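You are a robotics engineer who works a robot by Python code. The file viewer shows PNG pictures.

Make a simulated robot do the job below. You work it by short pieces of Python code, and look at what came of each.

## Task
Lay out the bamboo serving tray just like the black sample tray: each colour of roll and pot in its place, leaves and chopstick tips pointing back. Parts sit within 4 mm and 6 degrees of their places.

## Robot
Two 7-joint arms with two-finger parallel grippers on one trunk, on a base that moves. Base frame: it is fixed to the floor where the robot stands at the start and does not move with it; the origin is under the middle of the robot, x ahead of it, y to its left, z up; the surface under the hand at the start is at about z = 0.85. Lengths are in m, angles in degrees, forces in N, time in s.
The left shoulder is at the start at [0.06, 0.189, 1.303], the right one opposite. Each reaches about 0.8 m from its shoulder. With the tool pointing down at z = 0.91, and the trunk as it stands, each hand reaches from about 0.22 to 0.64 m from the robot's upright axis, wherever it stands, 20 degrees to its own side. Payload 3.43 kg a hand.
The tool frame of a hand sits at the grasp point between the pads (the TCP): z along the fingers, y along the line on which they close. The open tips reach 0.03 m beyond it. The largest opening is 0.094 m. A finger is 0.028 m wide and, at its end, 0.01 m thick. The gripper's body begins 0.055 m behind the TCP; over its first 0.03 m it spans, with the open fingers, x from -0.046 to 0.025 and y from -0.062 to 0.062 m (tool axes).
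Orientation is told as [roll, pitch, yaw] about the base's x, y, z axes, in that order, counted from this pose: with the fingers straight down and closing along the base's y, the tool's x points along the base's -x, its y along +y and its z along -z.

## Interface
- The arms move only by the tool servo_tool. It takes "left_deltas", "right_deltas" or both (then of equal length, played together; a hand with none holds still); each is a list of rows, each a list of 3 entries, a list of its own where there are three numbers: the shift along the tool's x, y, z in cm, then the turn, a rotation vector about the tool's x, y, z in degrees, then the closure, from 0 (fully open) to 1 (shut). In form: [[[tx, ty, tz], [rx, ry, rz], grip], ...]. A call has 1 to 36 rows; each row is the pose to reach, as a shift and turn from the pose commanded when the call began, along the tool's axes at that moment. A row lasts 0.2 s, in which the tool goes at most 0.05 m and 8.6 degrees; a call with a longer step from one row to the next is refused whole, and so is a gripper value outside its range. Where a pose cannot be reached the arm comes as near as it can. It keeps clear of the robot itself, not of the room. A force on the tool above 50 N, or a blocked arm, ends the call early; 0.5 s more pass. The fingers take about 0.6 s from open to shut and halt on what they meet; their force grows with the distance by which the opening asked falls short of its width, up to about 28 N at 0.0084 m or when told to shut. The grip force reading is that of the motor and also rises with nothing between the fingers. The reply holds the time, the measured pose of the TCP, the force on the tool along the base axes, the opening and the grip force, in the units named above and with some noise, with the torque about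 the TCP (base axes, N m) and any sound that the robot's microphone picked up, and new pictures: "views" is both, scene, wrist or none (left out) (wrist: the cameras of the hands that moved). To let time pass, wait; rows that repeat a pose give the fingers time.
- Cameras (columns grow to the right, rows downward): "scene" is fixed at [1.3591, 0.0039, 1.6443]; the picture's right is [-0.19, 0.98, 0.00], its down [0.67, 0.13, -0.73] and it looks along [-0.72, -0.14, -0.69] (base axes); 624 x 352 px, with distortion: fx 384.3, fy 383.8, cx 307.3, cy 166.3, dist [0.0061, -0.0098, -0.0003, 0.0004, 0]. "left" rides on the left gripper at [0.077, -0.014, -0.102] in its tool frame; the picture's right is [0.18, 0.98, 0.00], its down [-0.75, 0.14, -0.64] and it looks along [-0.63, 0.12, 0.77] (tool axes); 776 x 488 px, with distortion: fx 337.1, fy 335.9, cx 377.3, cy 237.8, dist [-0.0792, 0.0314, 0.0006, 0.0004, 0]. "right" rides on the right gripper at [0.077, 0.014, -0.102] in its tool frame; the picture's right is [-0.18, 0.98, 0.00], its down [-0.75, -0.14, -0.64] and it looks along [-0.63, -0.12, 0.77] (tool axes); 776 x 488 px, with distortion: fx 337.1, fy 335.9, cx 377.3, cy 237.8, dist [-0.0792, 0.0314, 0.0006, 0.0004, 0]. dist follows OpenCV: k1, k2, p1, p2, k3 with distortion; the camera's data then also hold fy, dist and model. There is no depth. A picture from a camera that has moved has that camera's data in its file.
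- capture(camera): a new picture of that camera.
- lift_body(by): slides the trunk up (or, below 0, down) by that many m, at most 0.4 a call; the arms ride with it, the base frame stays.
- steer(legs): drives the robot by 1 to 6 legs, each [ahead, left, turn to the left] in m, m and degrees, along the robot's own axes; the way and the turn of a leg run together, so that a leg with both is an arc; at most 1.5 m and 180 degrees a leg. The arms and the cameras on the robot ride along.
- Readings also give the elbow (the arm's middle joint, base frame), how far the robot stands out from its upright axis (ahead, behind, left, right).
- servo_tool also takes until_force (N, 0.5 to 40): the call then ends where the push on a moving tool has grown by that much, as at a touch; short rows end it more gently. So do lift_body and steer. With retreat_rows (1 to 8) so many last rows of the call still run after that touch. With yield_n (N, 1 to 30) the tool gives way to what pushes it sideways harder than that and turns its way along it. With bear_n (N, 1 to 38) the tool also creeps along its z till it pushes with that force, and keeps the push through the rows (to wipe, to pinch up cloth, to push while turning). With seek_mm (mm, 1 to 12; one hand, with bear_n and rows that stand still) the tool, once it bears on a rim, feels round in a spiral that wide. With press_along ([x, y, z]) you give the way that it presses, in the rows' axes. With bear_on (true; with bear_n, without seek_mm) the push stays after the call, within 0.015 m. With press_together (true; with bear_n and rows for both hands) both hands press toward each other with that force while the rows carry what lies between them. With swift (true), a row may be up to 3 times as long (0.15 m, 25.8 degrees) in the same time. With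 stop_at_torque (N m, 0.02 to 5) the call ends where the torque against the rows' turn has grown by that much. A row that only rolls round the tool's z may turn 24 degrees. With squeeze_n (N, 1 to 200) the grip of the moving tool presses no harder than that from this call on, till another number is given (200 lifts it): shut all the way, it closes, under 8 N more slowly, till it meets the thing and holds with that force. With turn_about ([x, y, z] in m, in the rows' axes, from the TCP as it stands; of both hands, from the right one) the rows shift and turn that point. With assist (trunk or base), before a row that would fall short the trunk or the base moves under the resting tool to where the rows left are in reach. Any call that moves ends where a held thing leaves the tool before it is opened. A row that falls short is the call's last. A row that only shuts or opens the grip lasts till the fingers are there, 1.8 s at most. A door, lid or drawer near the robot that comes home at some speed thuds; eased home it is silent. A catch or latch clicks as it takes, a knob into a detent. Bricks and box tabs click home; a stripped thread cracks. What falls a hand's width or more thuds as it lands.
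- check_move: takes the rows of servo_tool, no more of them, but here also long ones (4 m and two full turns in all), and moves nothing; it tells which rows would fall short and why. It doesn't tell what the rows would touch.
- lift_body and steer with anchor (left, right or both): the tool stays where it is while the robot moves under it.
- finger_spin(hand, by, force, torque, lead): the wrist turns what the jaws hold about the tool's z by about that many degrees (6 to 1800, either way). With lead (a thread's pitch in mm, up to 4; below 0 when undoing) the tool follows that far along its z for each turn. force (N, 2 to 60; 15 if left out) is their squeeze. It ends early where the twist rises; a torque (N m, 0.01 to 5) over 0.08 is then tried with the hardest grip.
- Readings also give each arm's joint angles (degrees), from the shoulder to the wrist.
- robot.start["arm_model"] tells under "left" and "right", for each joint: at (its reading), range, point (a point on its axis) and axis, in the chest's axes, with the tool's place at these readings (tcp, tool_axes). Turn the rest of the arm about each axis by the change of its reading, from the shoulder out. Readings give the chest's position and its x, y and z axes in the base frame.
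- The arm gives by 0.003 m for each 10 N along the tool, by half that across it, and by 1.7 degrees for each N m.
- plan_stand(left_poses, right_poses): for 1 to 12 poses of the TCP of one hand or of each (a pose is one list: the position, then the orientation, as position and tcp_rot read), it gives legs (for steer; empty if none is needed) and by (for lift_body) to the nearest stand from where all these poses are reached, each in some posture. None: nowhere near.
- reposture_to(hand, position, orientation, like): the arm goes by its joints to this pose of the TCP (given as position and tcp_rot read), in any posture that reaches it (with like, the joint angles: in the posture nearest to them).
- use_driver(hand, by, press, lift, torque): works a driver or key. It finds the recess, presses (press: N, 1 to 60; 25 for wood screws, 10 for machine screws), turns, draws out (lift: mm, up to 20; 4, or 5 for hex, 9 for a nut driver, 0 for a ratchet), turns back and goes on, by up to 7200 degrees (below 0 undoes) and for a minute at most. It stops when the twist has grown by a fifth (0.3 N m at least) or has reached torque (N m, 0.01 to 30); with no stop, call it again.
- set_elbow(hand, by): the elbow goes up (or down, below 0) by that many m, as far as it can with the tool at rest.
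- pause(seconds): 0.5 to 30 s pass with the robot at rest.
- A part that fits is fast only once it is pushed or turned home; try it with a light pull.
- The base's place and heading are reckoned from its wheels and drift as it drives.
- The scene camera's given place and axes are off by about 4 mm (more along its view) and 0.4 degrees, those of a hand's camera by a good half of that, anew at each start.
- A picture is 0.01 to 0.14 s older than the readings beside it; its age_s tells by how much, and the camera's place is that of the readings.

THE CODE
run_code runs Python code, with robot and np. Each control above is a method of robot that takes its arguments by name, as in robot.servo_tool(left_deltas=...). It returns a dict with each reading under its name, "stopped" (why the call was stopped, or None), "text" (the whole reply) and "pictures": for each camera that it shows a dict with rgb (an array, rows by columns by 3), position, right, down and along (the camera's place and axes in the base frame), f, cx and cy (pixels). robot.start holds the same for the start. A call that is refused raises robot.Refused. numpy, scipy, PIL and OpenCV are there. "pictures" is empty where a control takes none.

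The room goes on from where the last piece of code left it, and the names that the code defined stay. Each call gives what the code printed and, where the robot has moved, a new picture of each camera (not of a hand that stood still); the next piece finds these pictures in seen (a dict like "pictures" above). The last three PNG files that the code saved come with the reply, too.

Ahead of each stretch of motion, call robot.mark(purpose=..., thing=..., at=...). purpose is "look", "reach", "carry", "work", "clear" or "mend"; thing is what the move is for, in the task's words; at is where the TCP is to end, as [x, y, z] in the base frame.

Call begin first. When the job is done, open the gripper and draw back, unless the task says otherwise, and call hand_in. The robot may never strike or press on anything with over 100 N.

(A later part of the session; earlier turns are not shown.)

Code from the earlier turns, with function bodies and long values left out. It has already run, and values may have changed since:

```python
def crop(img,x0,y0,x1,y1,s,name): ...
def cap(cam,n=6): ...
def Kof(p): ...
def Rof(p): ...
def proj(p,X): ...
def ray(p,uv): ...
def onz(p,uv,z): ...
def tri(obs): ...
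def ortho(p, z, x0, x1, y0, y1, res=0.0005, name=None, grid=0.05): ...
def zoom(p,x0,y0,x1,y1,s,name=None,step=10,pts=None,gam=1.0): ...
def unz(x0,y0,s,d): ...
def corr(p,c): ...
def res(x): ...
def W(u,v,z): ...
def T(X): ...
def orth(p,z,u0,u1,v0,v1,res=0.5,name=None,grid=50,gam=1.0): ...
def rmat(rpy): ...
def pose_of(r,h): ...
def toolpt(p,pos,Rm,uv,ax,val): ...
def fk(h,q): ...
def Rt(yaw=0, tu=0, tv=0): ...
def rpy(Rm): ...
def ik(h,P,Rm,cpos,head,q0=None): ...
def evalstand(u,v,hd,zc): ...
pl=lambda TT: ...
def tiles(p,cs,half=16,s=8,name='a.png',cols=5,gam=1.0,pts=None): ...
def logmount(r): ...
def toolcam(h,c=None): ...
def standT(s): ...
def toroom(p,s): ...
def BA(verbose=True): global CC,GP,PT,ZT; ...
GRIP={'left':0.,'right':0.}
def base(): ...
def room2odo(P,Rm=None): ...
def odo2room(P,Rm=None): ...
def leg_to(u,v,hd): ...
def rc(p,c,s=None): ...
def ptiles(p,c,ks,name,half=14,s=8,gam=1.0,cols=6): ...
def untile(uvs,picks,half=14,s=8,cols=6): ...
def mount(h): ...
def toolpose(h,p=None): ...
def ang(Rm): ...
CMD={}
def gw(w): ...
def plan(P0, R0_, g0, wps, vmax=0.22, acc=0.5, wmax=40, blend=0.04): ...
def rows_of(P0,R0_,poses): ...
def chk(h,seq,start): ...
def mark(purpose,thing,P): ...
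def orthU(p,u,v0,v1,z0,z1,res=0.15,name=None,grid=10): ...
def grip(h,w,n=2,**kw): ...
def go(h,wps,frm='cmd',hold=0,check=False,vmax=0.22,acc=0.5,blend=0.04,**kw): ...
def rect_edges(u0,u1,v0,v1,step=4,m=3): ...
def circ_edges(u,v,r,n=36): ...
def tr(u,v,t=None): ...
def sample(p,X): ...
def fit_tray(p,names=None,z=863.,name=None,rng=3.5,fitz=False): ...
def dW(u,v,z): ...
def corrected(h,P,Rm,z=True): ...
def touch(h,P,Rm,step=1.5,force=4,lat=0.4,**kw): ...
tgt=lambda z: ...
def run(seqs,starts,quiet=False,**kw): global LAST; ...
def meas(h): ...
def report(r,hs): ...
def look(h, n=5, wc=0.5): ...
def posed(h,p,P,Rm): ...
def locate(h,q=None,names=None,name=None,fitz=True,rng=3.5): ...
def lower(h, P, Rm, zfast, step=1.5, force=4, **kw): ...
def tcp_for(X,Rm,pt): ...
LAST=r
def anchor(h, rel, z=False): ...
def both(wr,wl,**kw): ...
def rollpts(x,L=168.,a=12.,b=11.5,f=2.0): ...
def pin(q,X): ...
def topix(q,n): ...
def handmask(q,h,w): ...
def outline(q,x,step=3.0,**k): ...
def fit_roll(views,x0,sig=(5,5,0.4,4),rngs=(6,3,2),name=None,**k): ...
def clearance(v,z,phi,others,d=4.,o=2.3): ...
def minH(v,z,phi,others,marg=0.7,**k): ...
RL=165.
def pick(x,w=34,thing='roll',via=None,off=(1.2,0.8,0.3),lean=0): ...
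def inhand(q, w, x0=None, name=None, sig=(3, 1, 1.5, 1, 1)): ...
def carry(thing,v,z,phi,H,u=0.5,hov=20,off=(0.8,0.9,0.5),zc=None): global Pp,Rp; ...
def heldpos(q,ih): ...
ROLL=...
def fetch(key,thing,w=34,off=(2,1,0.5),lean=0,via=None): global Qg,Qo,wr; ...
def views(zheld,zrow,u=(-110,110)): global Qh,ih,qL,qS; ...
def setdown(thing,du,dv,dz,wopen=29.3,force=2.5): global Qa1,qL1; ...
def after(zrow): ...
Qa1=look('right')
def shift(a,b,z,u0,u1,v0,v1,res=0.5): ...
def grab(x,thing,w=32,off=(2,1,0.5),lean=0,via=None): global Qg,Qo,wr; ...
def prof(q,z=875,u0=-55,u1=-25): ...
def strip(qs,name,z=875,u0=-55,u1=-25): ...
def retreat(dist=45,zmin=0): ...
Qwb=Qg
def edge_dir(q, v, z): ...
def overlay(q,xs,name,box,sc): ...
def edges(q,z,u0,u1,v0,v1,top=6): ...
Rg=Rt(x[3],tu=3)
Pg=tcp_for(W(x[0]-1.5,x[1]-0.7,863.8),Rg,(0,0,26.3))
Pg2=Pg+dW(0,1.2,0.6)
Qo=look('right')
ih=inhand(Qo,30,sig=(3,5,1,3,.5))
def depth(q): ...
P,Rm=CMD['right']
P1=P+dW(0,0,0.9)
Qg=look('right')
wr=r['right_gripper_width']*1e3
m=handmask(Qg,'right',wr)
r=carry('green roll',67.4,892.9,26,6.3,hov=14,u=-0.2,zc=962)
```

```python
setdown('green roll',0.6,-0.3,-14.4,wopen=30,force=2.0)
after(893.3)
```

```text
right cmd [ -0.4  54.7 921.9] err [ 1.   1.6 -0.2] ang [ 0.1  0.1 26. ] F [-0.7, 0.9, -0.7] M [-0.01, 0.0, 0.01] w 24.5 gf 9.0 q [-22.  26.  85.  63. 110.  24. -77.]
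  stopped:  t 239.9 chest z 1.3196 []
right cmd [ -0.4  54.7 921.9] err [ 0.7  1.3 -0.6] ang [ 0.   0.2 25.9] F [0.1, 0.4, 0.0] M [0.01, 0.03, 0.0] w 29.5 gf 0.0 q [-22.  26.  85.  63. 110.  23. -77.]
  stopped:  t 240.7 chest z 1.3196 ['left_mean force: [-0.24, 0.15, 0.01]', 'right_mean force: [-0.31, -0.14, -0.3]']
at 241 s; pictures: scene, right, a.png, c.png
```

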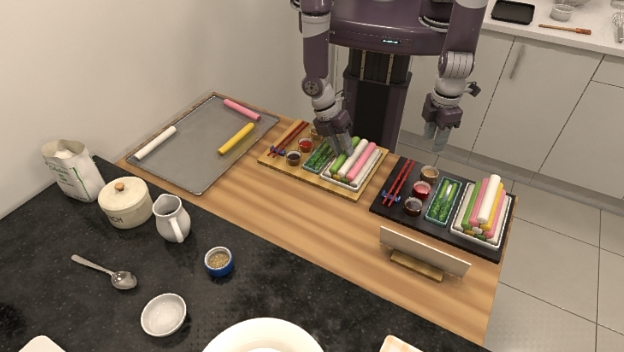

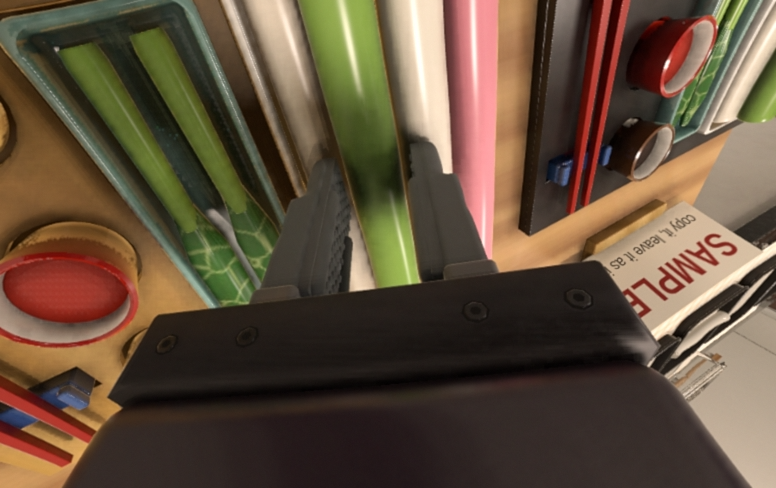

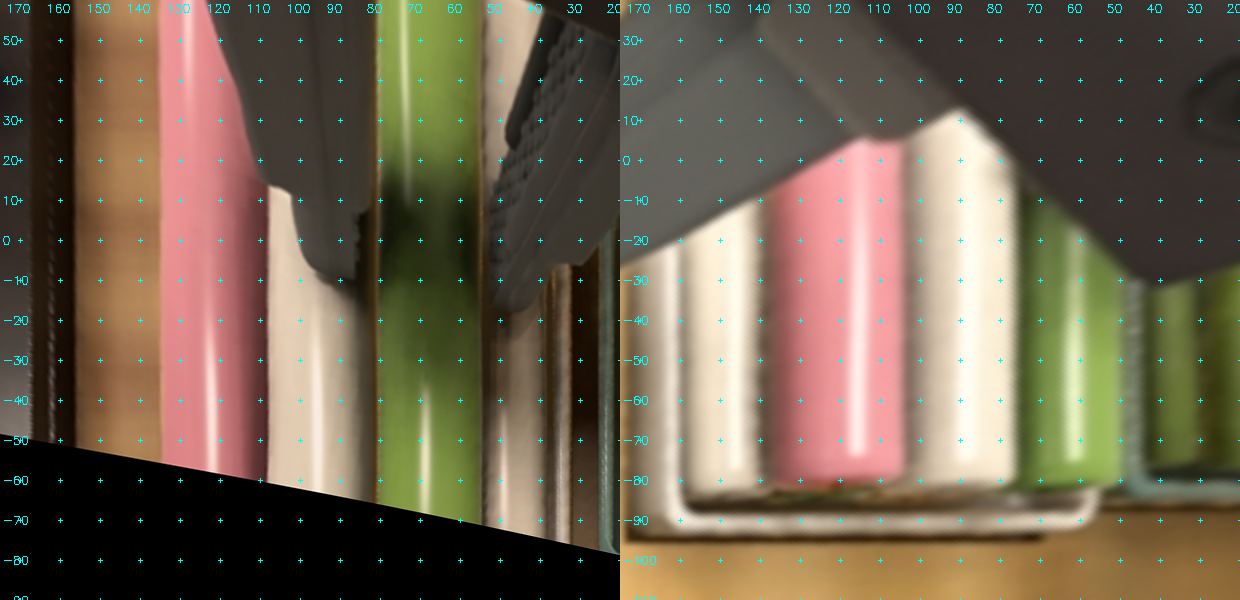

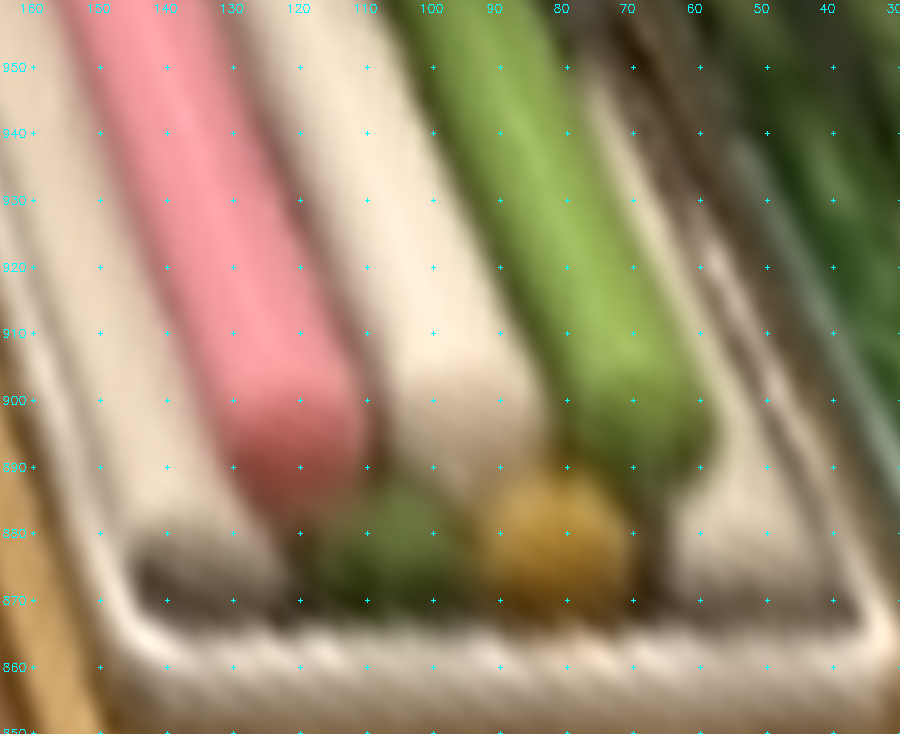

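```python
print(edges(Qh,875,-60,-30,28,60),edges(Qa1,875,-60,-30,28,60))
ROLL['y1']=(72.9,-279.7,864,0.4); ROLL['p2']=(-62,-363.3,864,-98.4)
ok=grab(ROLL['y1'],'yellow roll',w=34,off=(1.8,0.6,-0.3),via=retreat(38)); print(ok,wr)
if ok: depth(Qg)
```

```text
[(54.3, 0.53), (42.5, 0.58), (41.1, 0.46), (38.0, 0.81), (37.2, 0.84), (34.2, 1.53)] [(59.3, 1.3), (53.9, 0.61), (42.0, 0.57), (37.9, 0.86), (37.0, 0.86), (33.9, 1.41)]
right cmd [  71.1 -280.3  890.4] err [ 2.1  2.1 -1.1] ang [ 0.3  0.3 -0. ] F [0.9, -0.3, -0.2] M [0.01, 0.0, -0.04] w 33.8 gf 0.0 q [ 29.  54.  41.  86.  56.  -0. -75.]
  stopped:  t 244.5 chest z 1.319 []
in hand [  0.    -0.59 -26.29   0.41   0.  ] {'n': 167, 'mad': 0.47, 'grow': np.float64(0.01)}
right cmd [  71.1 -280.3  890.4] err [ 3.1  1.9 -0.8] ang [0.4 0.  0.1] F [-1.0, -0.4, 0.4] M [-0.01, -0.03, 0.01] w 24.6 gf 7.9 q [ 29.  53.  42.  85.  55.   0. -75.]
  stopped:  t 245.8 chest z 1.319 ['left_mean force: [-0.29, 0.08, 0.01]', 'right_mean force: [0.05, -0.04, 0.04]']
True 24.6
width, middle, tool z: [(24.6, -0.3, 26.3), (24.7, -0.5, 25.8), (24.9, -0.2, 24.8)]
at 246 s; pictures: scene, right
```

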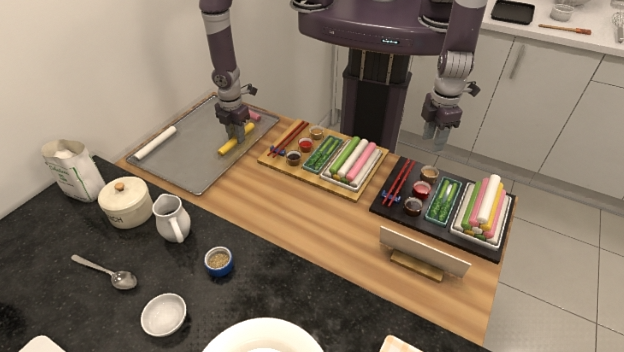

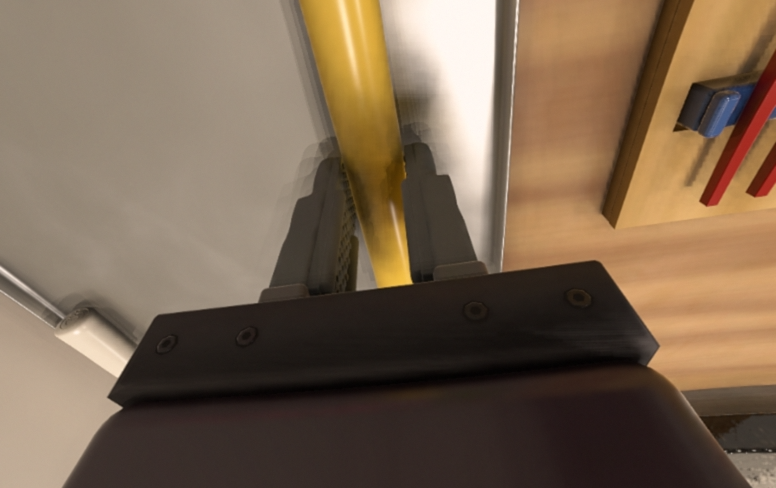

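```python
r=carry('yellow roll',107.4,912.7,0,0,hov=14,u=0.6,zc=972)
views(912.7+14,893.5); depth(Qh); print(edges(Qh,893.5,-60,-30,45,145,10),T(Qh['position']))
```

```text
right cmd [ -0.2 106.5 952.5] err [-0.3 -0.1  0.9] ang [0.  0.2 0.1] F [-0.9, 0.3, -1.7] M [0.0, 0.0, 0.01] w 24.5 gf 8.6 q [-41.  72. -12. 116.   3.   4.  48.]
  stopped:  t 250.6 chest z 1.3271 []
in hand [ -0.02   0.31 -26.32   0.73  -0.01] {'n': 135, 'mad': 0.44, 'grow': np.float64(0.07)}
held roll at [ -0.4 106.8 926.6] yaw 0.75 rise -0.07
width, middle, tool z: [(24.9, -0.2, 24.8), (25.0, -0.4, 24.2), (25.0, -0.3, 24.2)]
[(143.8, 1.57), (133.2, 1.44), (118.4, 2.41), (86.9, 1.85), (82.5, 1.02), (67.8, 1.19), (65.6, 1.09), (55.8, 1.96), (49.5, 2.06), (46.4, 1.42)] [ -74.83696693  119.60175854 1053.55492321]
at 251 s; pictures: scene, right, a.png, b.png, c.png
```

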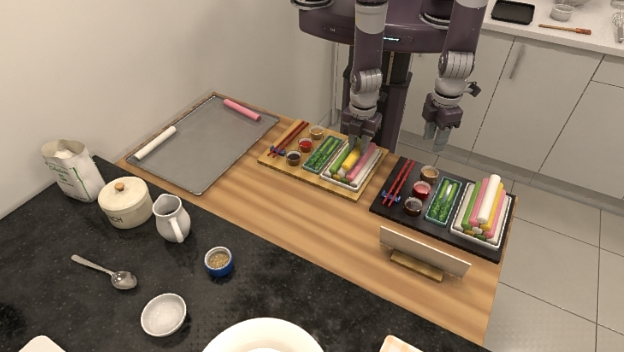

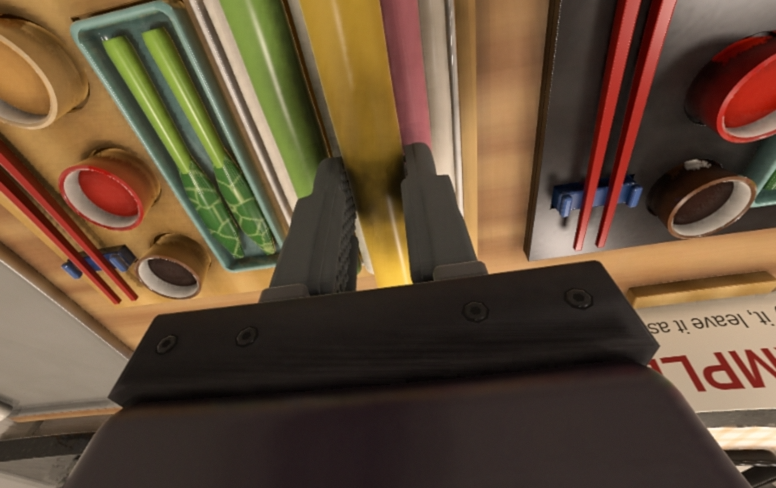

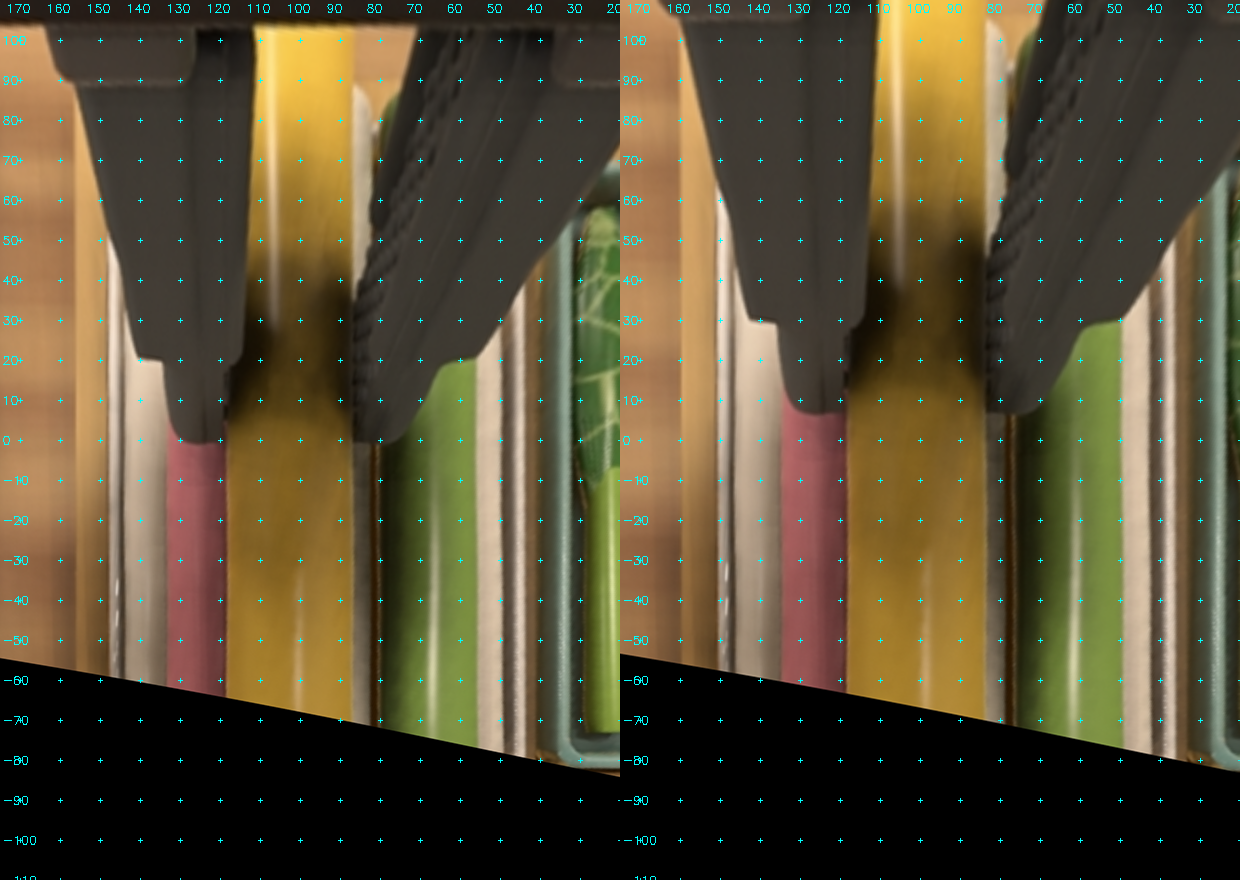

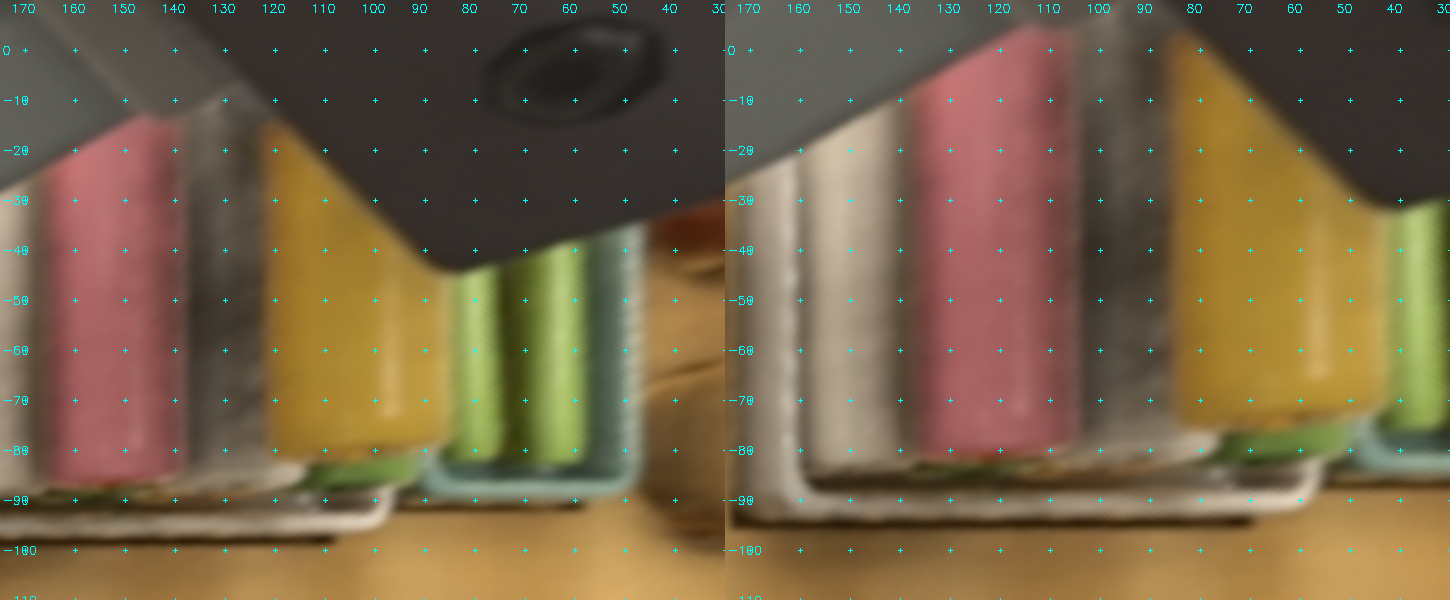

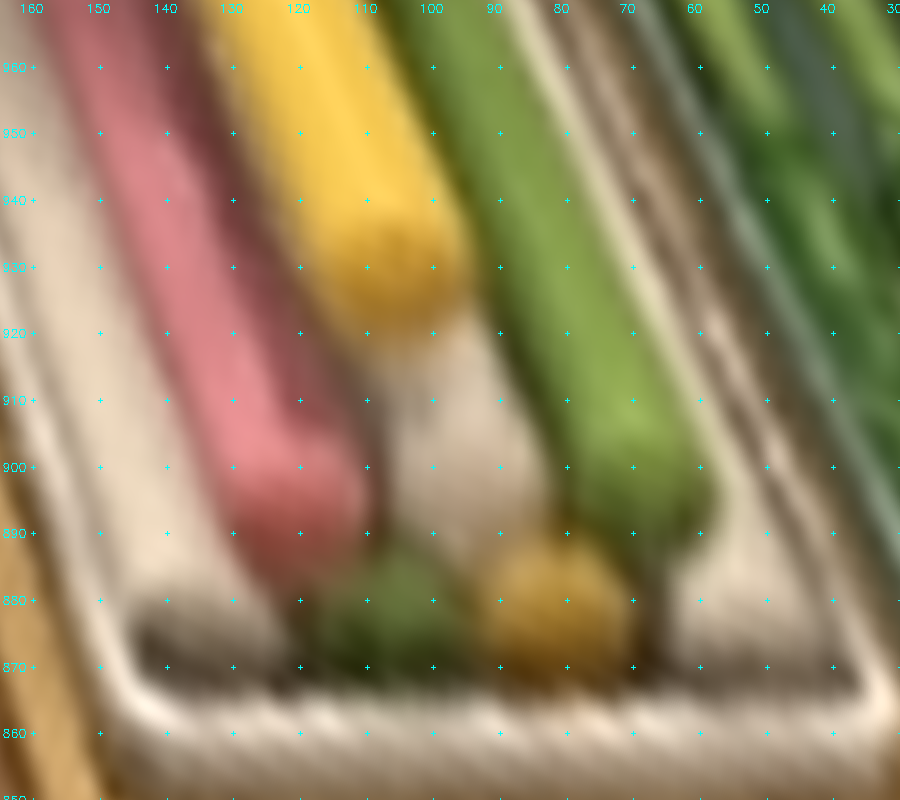

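```python
setdown('yellow roll',-0.3,1.2,-15.0,wopen=31,force=2.0)
after(912.7); print(edges(Qa1,912.7,-60,-30,45,145,10),T(Qa1['position'])); depth(Qa1)
```

```text
right cmd [ -0.5 107.7 938.3] err [ 1.1  0.7 -0. ] ang [0.  0.1 0.2] F [0.5, 0.7, -0.2] M [-0.03, -0.03, 0.02] w 24.5 gf 8.0 q [-41.  74. -12. 114.   3.   3.  48.]
  stopped: stopped in row 5 (right hand): the force on the tool changed by as much as was asked; the  t 252.5 chest z 1.3271 []
right cmd [ -0.5 107.7 938.3] err [ 0.8 -0.4 -1.5] ang [0.  0.1 0.1] F [0.2, 0.1, -0.6] M [-0.01, 0.01, -0.01] w 30.3 gf 0.0 q [-41.  74. -12. 114.   3.   3.  48.]
  stopped:  t 253.3 chest z 1.3271 ['left_mean force: [-0.04, 0.14, 0.47]', 'right_mean force: [0.39, 0.36, 0.58]']
[(144.0, 1.85), (142.0, 1.57), (140.6, 1.7), (131.5, 1.68), (120.8, 2.63), (96.1, 2.31), (64.1, 2.17), (59.5, 2.21), (56.8, 1.5), (54.8, 2.0)] [ -74.62952416  120.63796467 1038.08891417]
width, middle, tool z: [(24.9, 1.0, 24.8), (25.0, 0.8, 24.2), (25.1, 1.0, 23.7)]
at 253 s; pictures: scene, right, a.png, c.png
```

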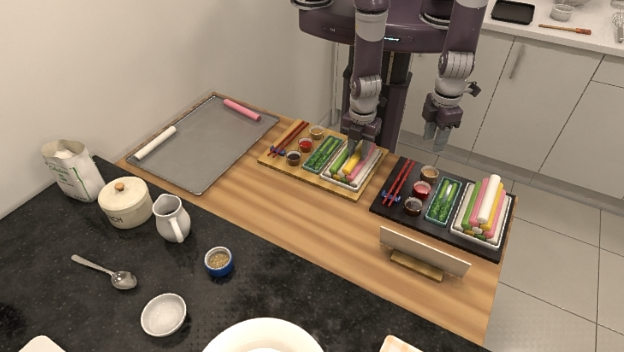

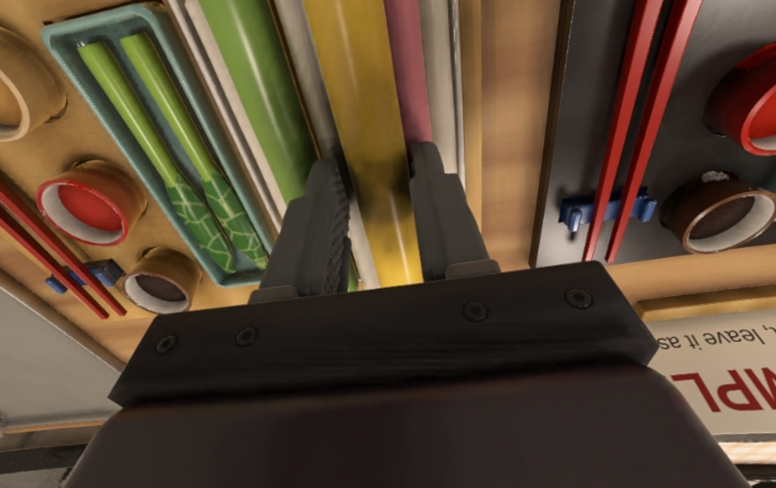

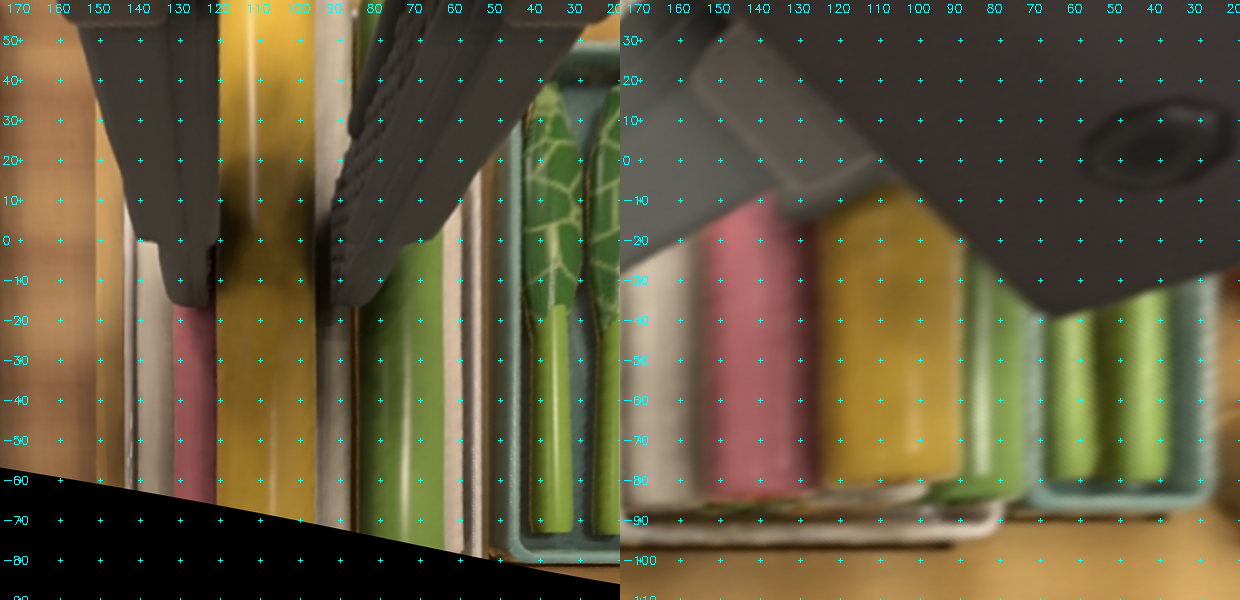

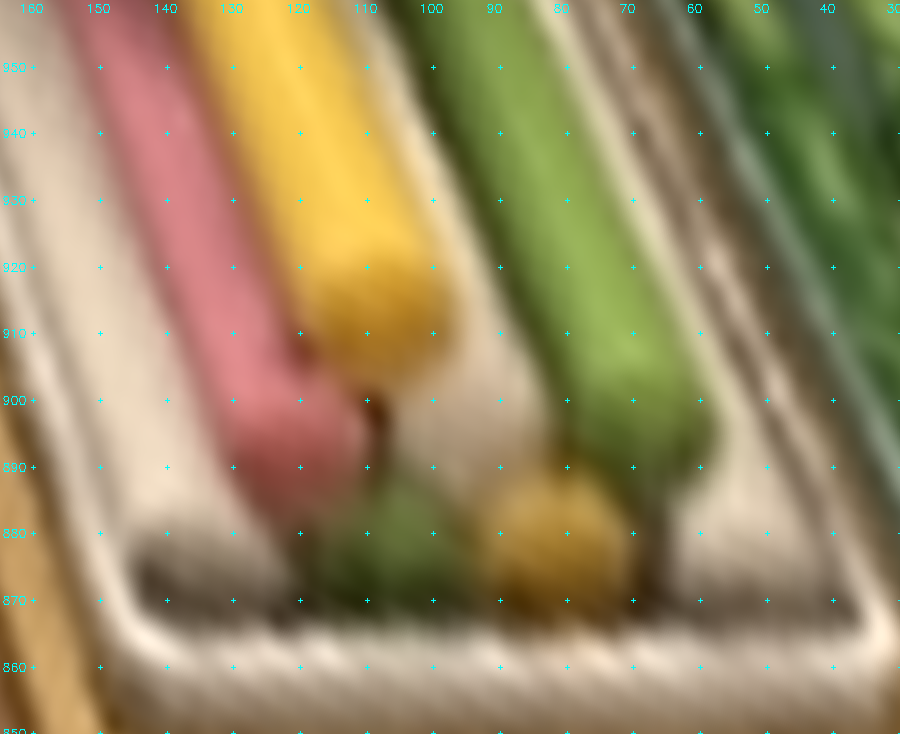

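```python
x=ROLL['p2']; Rg=Rt(x[3]); Pg=tcp_for(W(x[0]-1.5,x[1]-0.8,865.4),Rg,(0,0,26.3)); up=-Rg[:,2]*1e-3
go('right',retreat(32)+[(Pg+up*42,Rg,gw(33)),(Pg+up*10,Rg,gw(33),0.1),(Pg,Rg,gw(33),0.04)],blend=0.022,check=True)
ok=grab(ROLL['p2'],'pink roll',w=33,off=(1.5,0.8,-1.6),via=retreat(32)); print(ok,wr)
depth(Qo)
if ok: depth(Qg)
```

```text
18 rows
every row is in reach
right cmd [ -63.5 -364.1  891.7] err [ 1.7  1.  -1.1] ang [-98.4   0.1  -0. ] F [0.3, 0.0, 1.2] M [-0.04, 0.0, 0.0] w 32.6 gf 0.2 q [ 58.  75.   6. 121.   0. -21.  50.]
  stopped:  t 258.1 chest z 1.3276 []
in hand [  0.     0.46 -26.3   -0.34  -0.  ] {'n': 180, 'mad': 0.16, 'grow': np.float64(0.01)}
right cmd [ -63.5 -364.1  891.7] err [ 1.5  0.9 -0.8] ang [-98.7   0.4   0.2] F [0.6, 0.6, 0.0] M [-0.03, 0.02, -0.03] w 24.3 gf 8.2 q [ 58.  75.   6. 121.   0. -21.  50.]
  stopped:  t 259.3 chest z 1.3276 ['left_mean force: [0.16, 0.02, 0.15]', 'right_mean force: [0.07, 0.08, 0.3]']
True 24.299999999999997
width, middle, tool z: [(24.6, 0.6, 26.3), (24.7, 0.5, 25.8), (24.7, 0.5, 25.8)]
width, middle, tool z: [(24.7, -0.3, 25.8), (24.8, -0.4, 25.3), (24.8, -0.3, 25.3)]
at 259 s; pictures: scene, right
```

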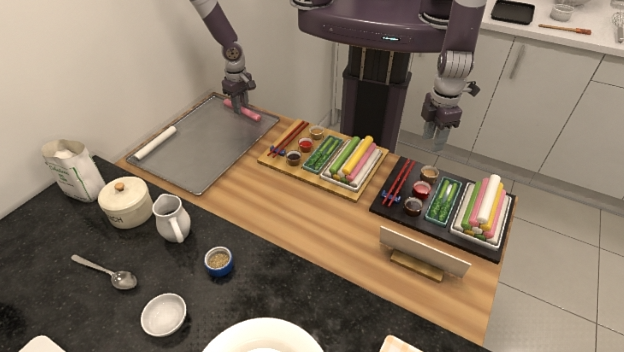

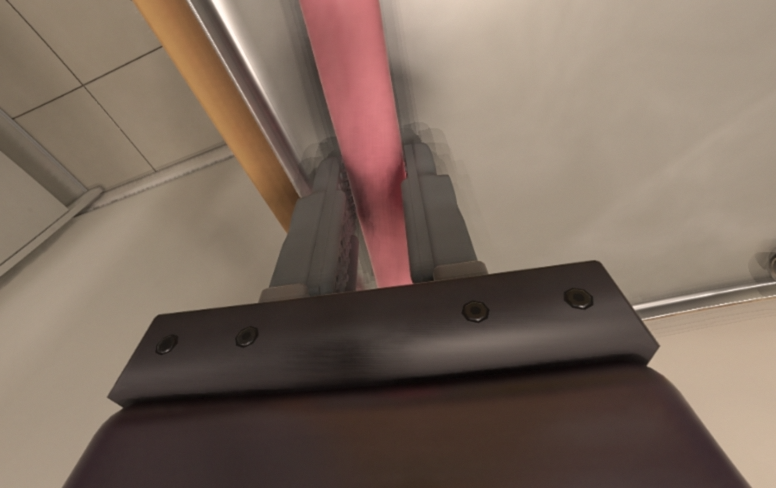

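```python
print([k for k in LAST.keys()])
for k in LAST:
    if 'elbow' in k: print(k,LAST[k],T(odo2room(LAST[k])).round(0))
print(LAST['text'][:1500])
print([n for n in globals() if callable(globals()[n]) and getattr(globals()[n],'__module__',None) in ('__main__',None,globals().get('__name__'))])
```

```text
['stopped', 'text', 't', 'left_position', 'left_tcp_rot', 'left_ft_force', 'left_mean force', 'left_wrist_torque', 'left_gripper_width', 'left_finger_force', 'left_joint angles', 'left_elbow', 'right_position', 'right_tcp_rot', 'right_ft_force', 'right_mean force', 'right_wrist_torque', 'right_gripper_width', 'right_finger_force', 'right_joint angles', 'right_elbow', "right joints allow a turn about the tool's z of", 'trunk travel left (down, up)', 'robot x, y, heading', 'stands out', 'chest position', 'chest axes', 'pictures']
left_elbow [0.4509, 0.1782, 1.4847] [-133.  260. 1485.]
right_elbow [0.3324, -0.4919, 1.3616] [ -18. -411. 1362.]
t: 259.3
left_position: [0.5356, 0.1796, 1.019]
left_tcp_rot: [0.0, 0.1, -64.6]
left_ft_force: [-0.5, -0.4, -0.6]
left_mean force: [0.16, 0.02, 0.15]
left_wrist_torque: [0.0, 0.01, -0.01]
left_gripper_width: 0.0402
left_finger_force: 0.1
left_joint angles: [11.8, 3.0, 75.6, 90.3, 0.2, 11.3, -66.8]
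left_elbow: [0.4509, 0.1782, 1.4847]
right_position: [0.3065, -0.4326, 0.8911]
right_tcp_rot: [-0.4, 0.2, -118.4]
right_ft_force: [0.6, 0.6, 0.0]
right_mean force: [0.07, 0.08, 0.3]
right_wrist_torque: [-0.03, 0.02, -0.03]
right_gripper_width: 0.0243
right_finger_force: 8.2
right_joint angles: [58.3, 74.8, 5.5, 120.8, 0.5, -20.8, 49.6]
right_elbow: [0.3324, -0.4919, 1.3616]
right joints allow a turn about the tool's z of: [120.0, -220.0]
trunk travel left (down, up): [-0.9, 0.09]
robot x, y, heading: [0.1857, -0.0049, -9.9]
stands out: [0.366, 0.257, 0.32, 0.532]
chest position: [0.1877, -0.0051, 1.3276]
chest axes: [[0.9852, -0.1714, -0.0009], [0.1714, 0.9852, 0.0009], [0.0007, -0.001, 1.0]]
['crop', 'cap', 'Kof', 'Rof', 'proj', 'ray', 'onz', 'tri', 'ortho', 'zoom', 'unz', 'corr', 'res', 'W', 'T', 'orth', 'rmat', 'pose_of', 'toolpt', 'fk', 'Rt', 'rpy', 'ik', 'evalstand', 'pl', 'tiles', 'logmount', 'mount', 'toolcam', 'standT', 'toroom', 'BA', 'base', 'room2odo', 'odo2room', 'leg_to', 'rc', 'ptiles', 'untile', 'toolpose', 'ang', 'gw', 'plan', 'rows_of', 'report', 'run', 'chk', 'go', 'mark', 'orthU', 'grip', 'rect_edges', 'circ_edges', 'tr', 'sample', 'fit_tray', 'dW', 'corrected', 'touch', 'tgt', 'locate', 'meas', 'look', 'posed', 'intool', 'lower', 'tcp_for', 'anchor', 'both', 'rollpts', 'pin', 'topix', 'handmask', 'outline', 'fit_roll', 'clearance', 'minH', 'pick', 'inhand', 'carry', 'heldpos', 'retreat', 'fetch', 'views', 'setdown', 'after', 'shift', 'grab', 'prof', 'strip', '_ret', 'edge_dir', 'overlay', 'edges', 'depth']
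at 259 s; pictures: none, as the robot has not moved
```

```python
Rp_=Rt(0,tu=26); Pp_=tcp_for(W(0,80,918),Rp_,(0,0,26.3)); P,Rg=CMD['right']; a=P.copy(); a[2]=0.955; b=Pp_.copy(); b[2]=0.982
go('right',[(a,Rg,1.),(b,Rp_,1.),(Pp_+dW(0,0,14),Rp_,1.,0.08)],blend=0.028,check=True)
r=carry('pink roll',80.6,912.5,26,5.3,hov=14,u=0.2,zc=982)
views(912.5+5.3+14,912.7); depth(Qh); print(edges(Qh,912.7,-60,-30,35,145,10),T(Qh['position']))
```

```text
18 rows
every row is in reach
right cmd [ -0.6  68.2 954.9] err [ 1.3  1.3 -0.9] ang [ 0.1  0.1 25.9] F [0.4, 0.1, -0.1] M [-0.01, -0.01, -0.02] w 24.3 gf 8.0 q [-24.  63.   9. 122. -40. -35.  71.]
  stopped:  t 263.9 chest z 1.3206 []
in hand [ -0.02   0.35 -26.32   0.84  -0.01] {'n': 135, 'mad': 0.31, 'grow': np.float64(0.07)}
held roll at [  0.   80.7 931. ] yaw 0.80 rise 0.34
width, middle, tool z: [(25.0, -0.3, 24.2), (25.0, -0.4, 24.2), (25.1, -0.2, 23.7)]
[(125.5, 1.71), (123.8, 0.77), (120.8, 2.38), (109.8, 1.5), (107.4, 1.34), (102.4, 2.09), (72.0, 2.04), (52.4, 1.55), (49.6, 0.82), (36.5, 0.97)] [ -74.48394662   36.70503377 1050.66819628]
at 264 s; pictures: scene, right, a.png, b.png, c.png
```

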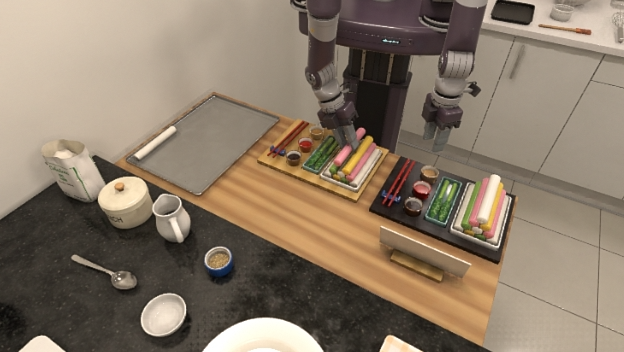

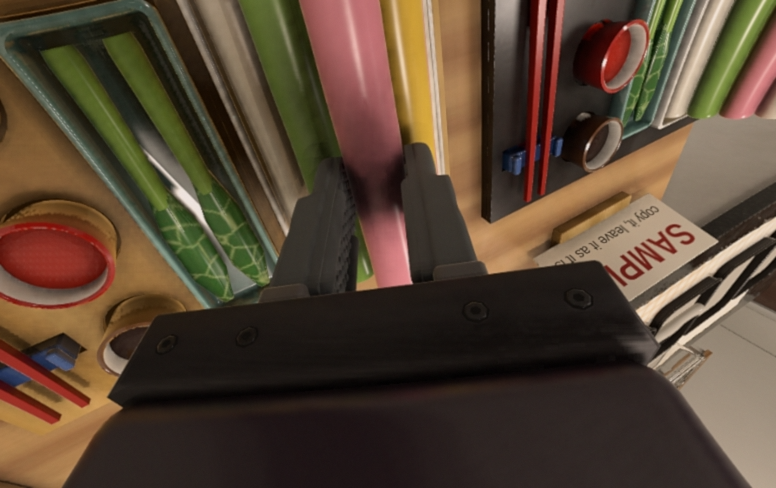

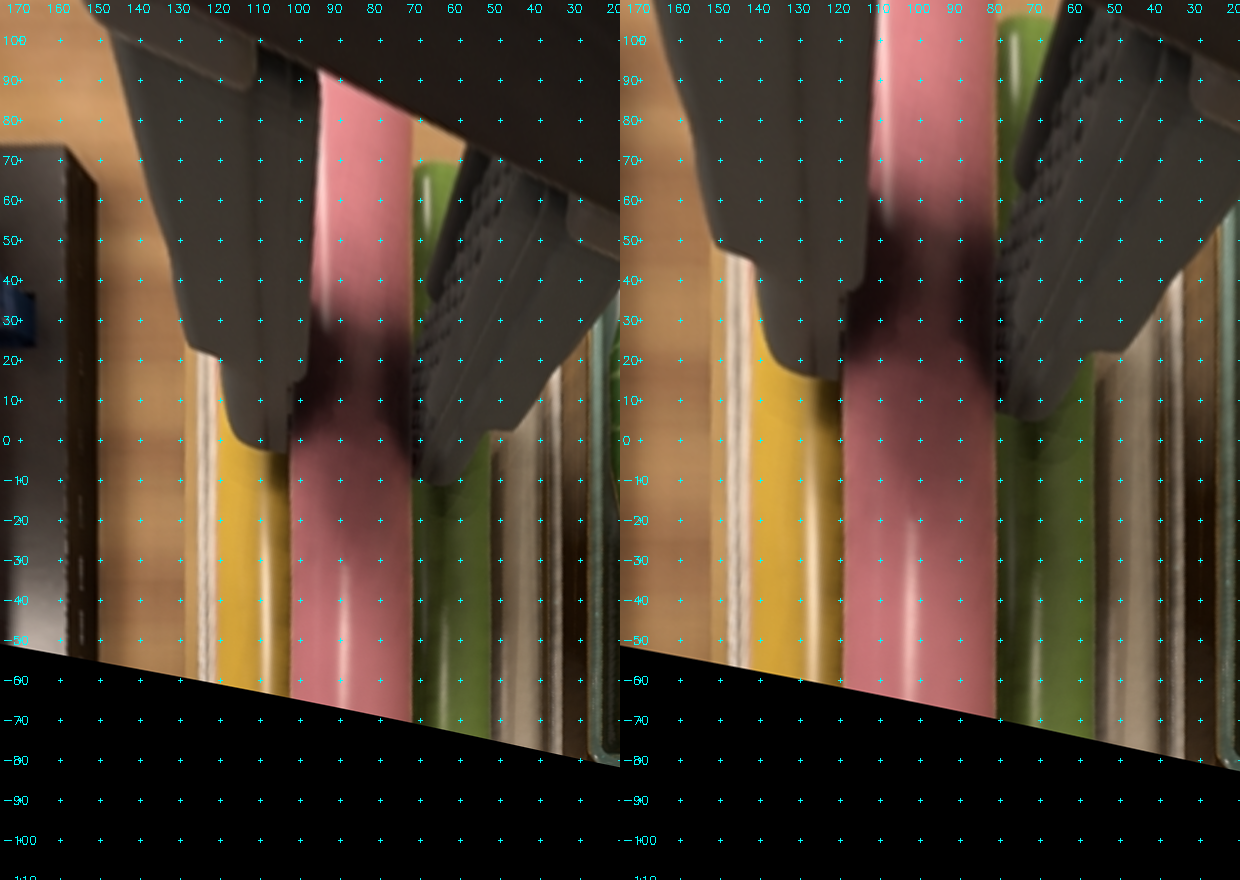

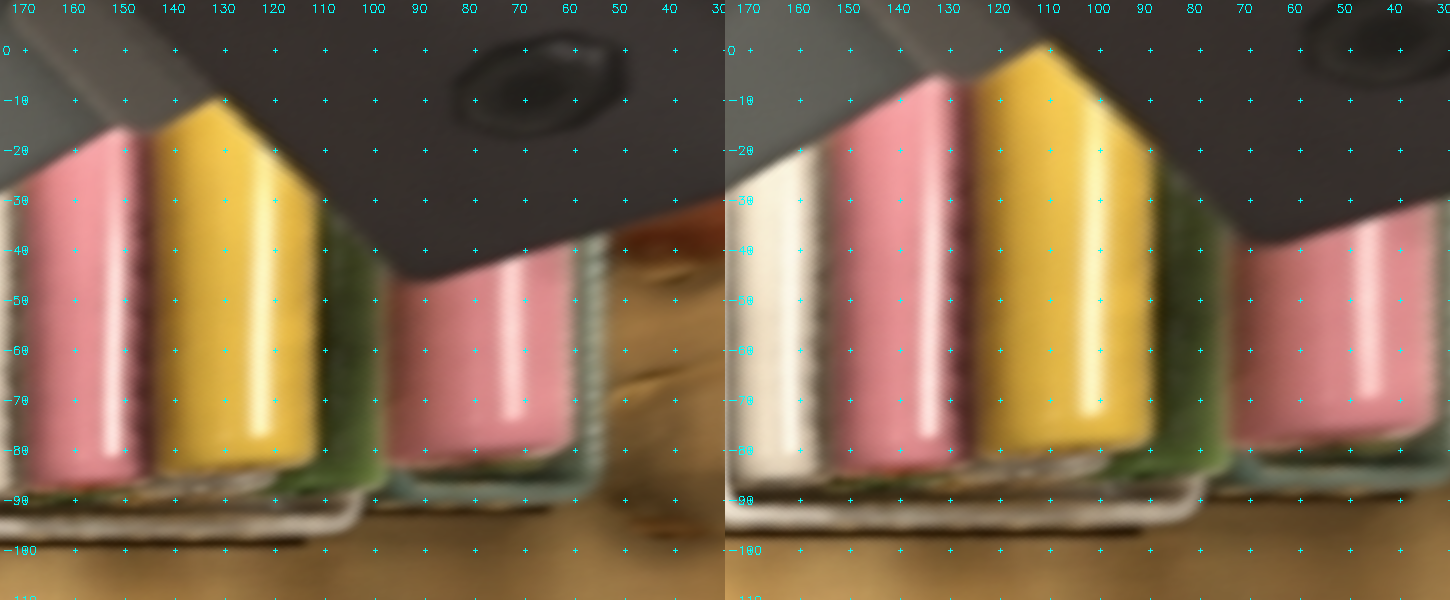

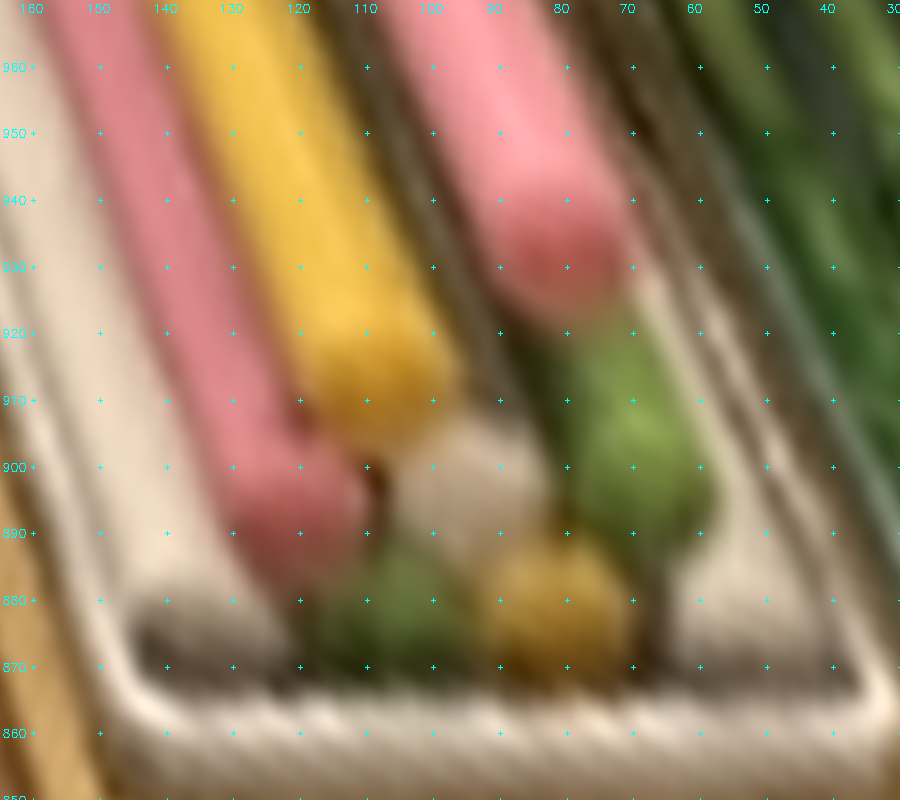

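```python
setdown('pink roll',1.1,-0.2,-14.0,wopen=30,force=2.0)
after(912.7); print(edges(Qa1,912.7,-60,-30,35,145,10),T(Qa1['position']))
```

```text
right cmd [  0.5  68.  940.9] err [ 2.   1.8 -0.9] ang [ 0.1  0.1 25.9] F [0.3, 0.4, -0.9] M [-0.01, -0.01, -0.02] w 24.3 gf 8.3 q [-24.  65.   9. 119. -39. -35.  70.]
  stopped:  t 265.3 chest z 1.3206 []
right cmd [  0.5  68.  940.9] err [ 0.9  1.5 -1.4] ang [ 0.1  0.1 25.9] F [0.0, -0.2, 0.6] M [-0.02, 0.0, -0.02] w 29.6 gf 0.1 q [-24.  65.   9. 119. -39. -35.  70.]
  stopped:  t 266.2 chest z 1.3206 ['left_mean force: [-0.17, -0.15, -0.14]', 'right_mean force: [-0.14, -0.37, -0.07]']
[(124.2, 1.76), (122.1, 2.76), (111.1, 1.62), (108.8, 1.52), (95.5, 2.0), (69.1, 2.03), (52.8, 1.67), (39.8, 0.79), (36.9, 1.04), (35.4, 0.87)] [ -73.55400976   36.58255028 1036.44302368]
at 266 s; pictures: scene, right, a.png, c.png
```

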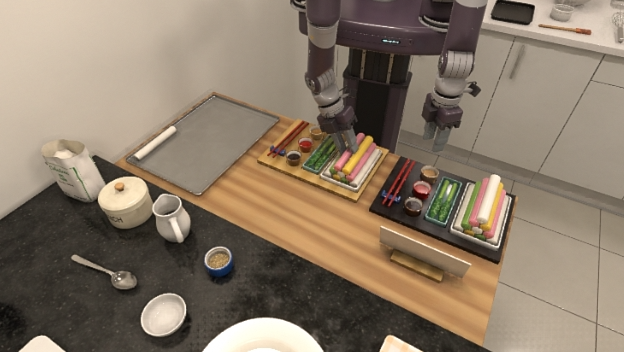

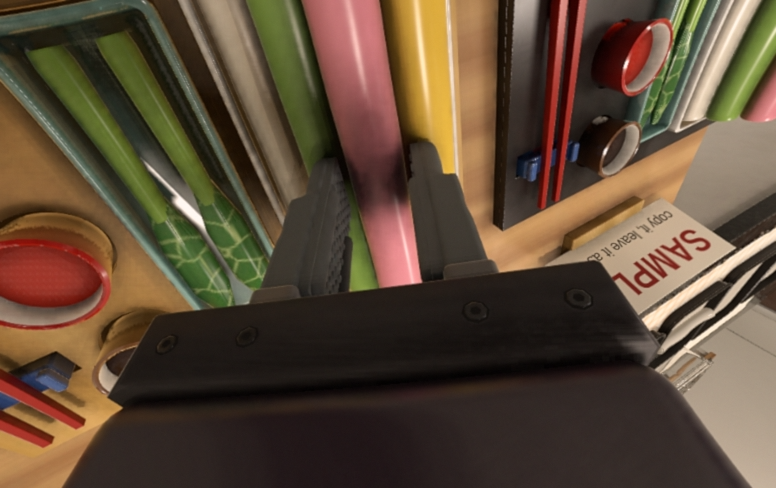

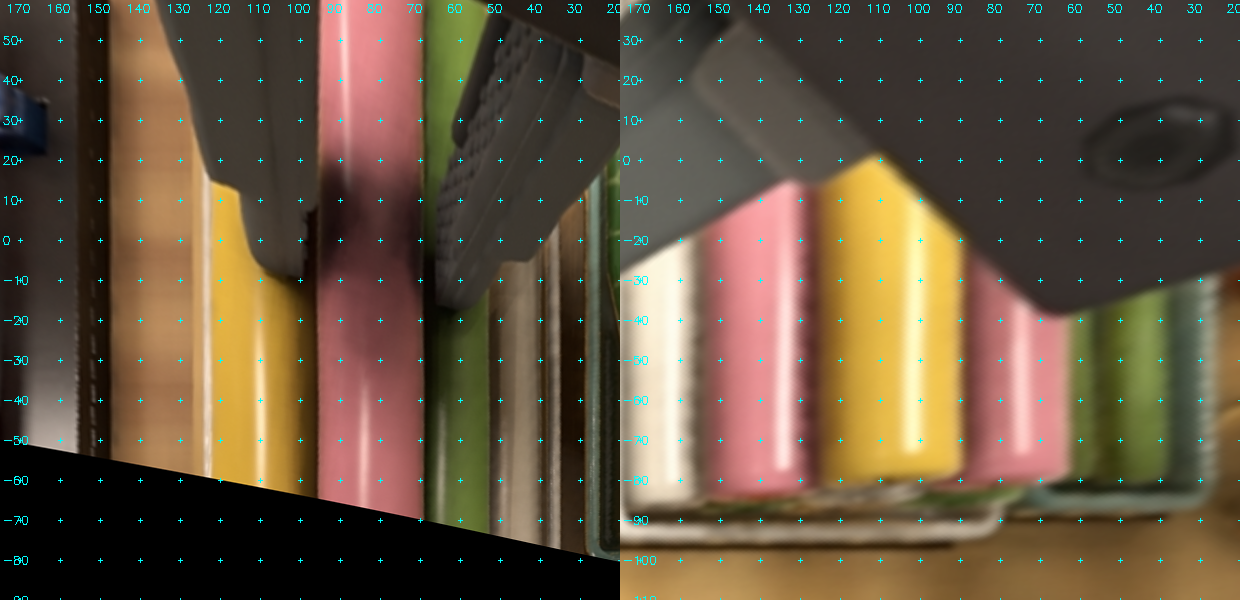

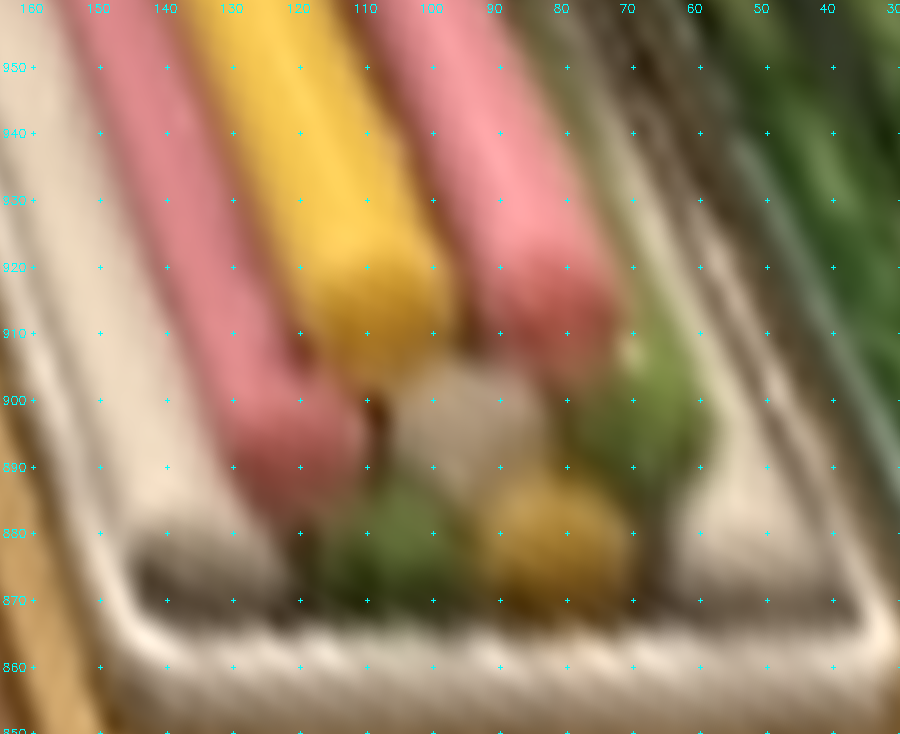

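```python
orth(Qwb,864,90,200,-540,-430,0.15,grid=10,name='a.png',gam=0.7)
print(edges(Qwb,861,90,120,-530,-490))
x=ROLL['wd']=(219,-492,864,0.1)
for lean,tv in((-4,0),(-5,0),(-6,0)):
    Rg=Rt(x[3],tu=lean,tv=tv); Pg=tcp_for(W(x[0]-1.5,x[1]-1.5,867),Rg,(0,0,26.3)); up=-Rg[:,2]*1e-3
    go('right',retreat(34)+[(Pg+up*50,Rg,gw(31)),(Pg+up*22,Rg,gw(31),0.1),(Pg,Rg,gw(31),0.04)],blend=0.022,check=True)
print(T(odo2room(LAST['right_elbow'])))
```

```text
[(-509.7, 0.22), (-511.4, 1.05), (-512.4, 0.28), (-514.1, 1.12), (-519.8, 1.52), (-521.0, 1.61)]
21 rows
right hand would fall short: row 12, 13, 14, 15, 16, 17, 18, 19, 20, 21 (row 12: joint 5 at its end (1 is at the shoulder); short by 0.007 m and 1.0 degrees; another posture of the arm reaches the last pose; with assist the robot looks for a place from which the rows are in reach)
21 rows
right hand would fall short: row 12, 13, 14, 15, 16, 17, 18, 19, 20, 21 (row 12: joint 5 at its end (1 is at the shoulder); short by 0.013 m and 1.0 degrees; another posture of the arm reaches the last pose; with assist the robot looks for a place from which the rows are in reach)
21 rows
right hand would fall short: row 12, 13, 14, 15, 16, 17, 18, 19, 20, 21 (row 12: joint 5 at its end (1 is at the shoulder); short by 0.018 m and 1.0 degrees; another posture of the arm reaches the last pose; with assist the robot looks for a place from which the rows are in reach)
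[  27.05126779   -3.52068178 1396.1       ]
at 266 s; pictures: scene, a.png
```

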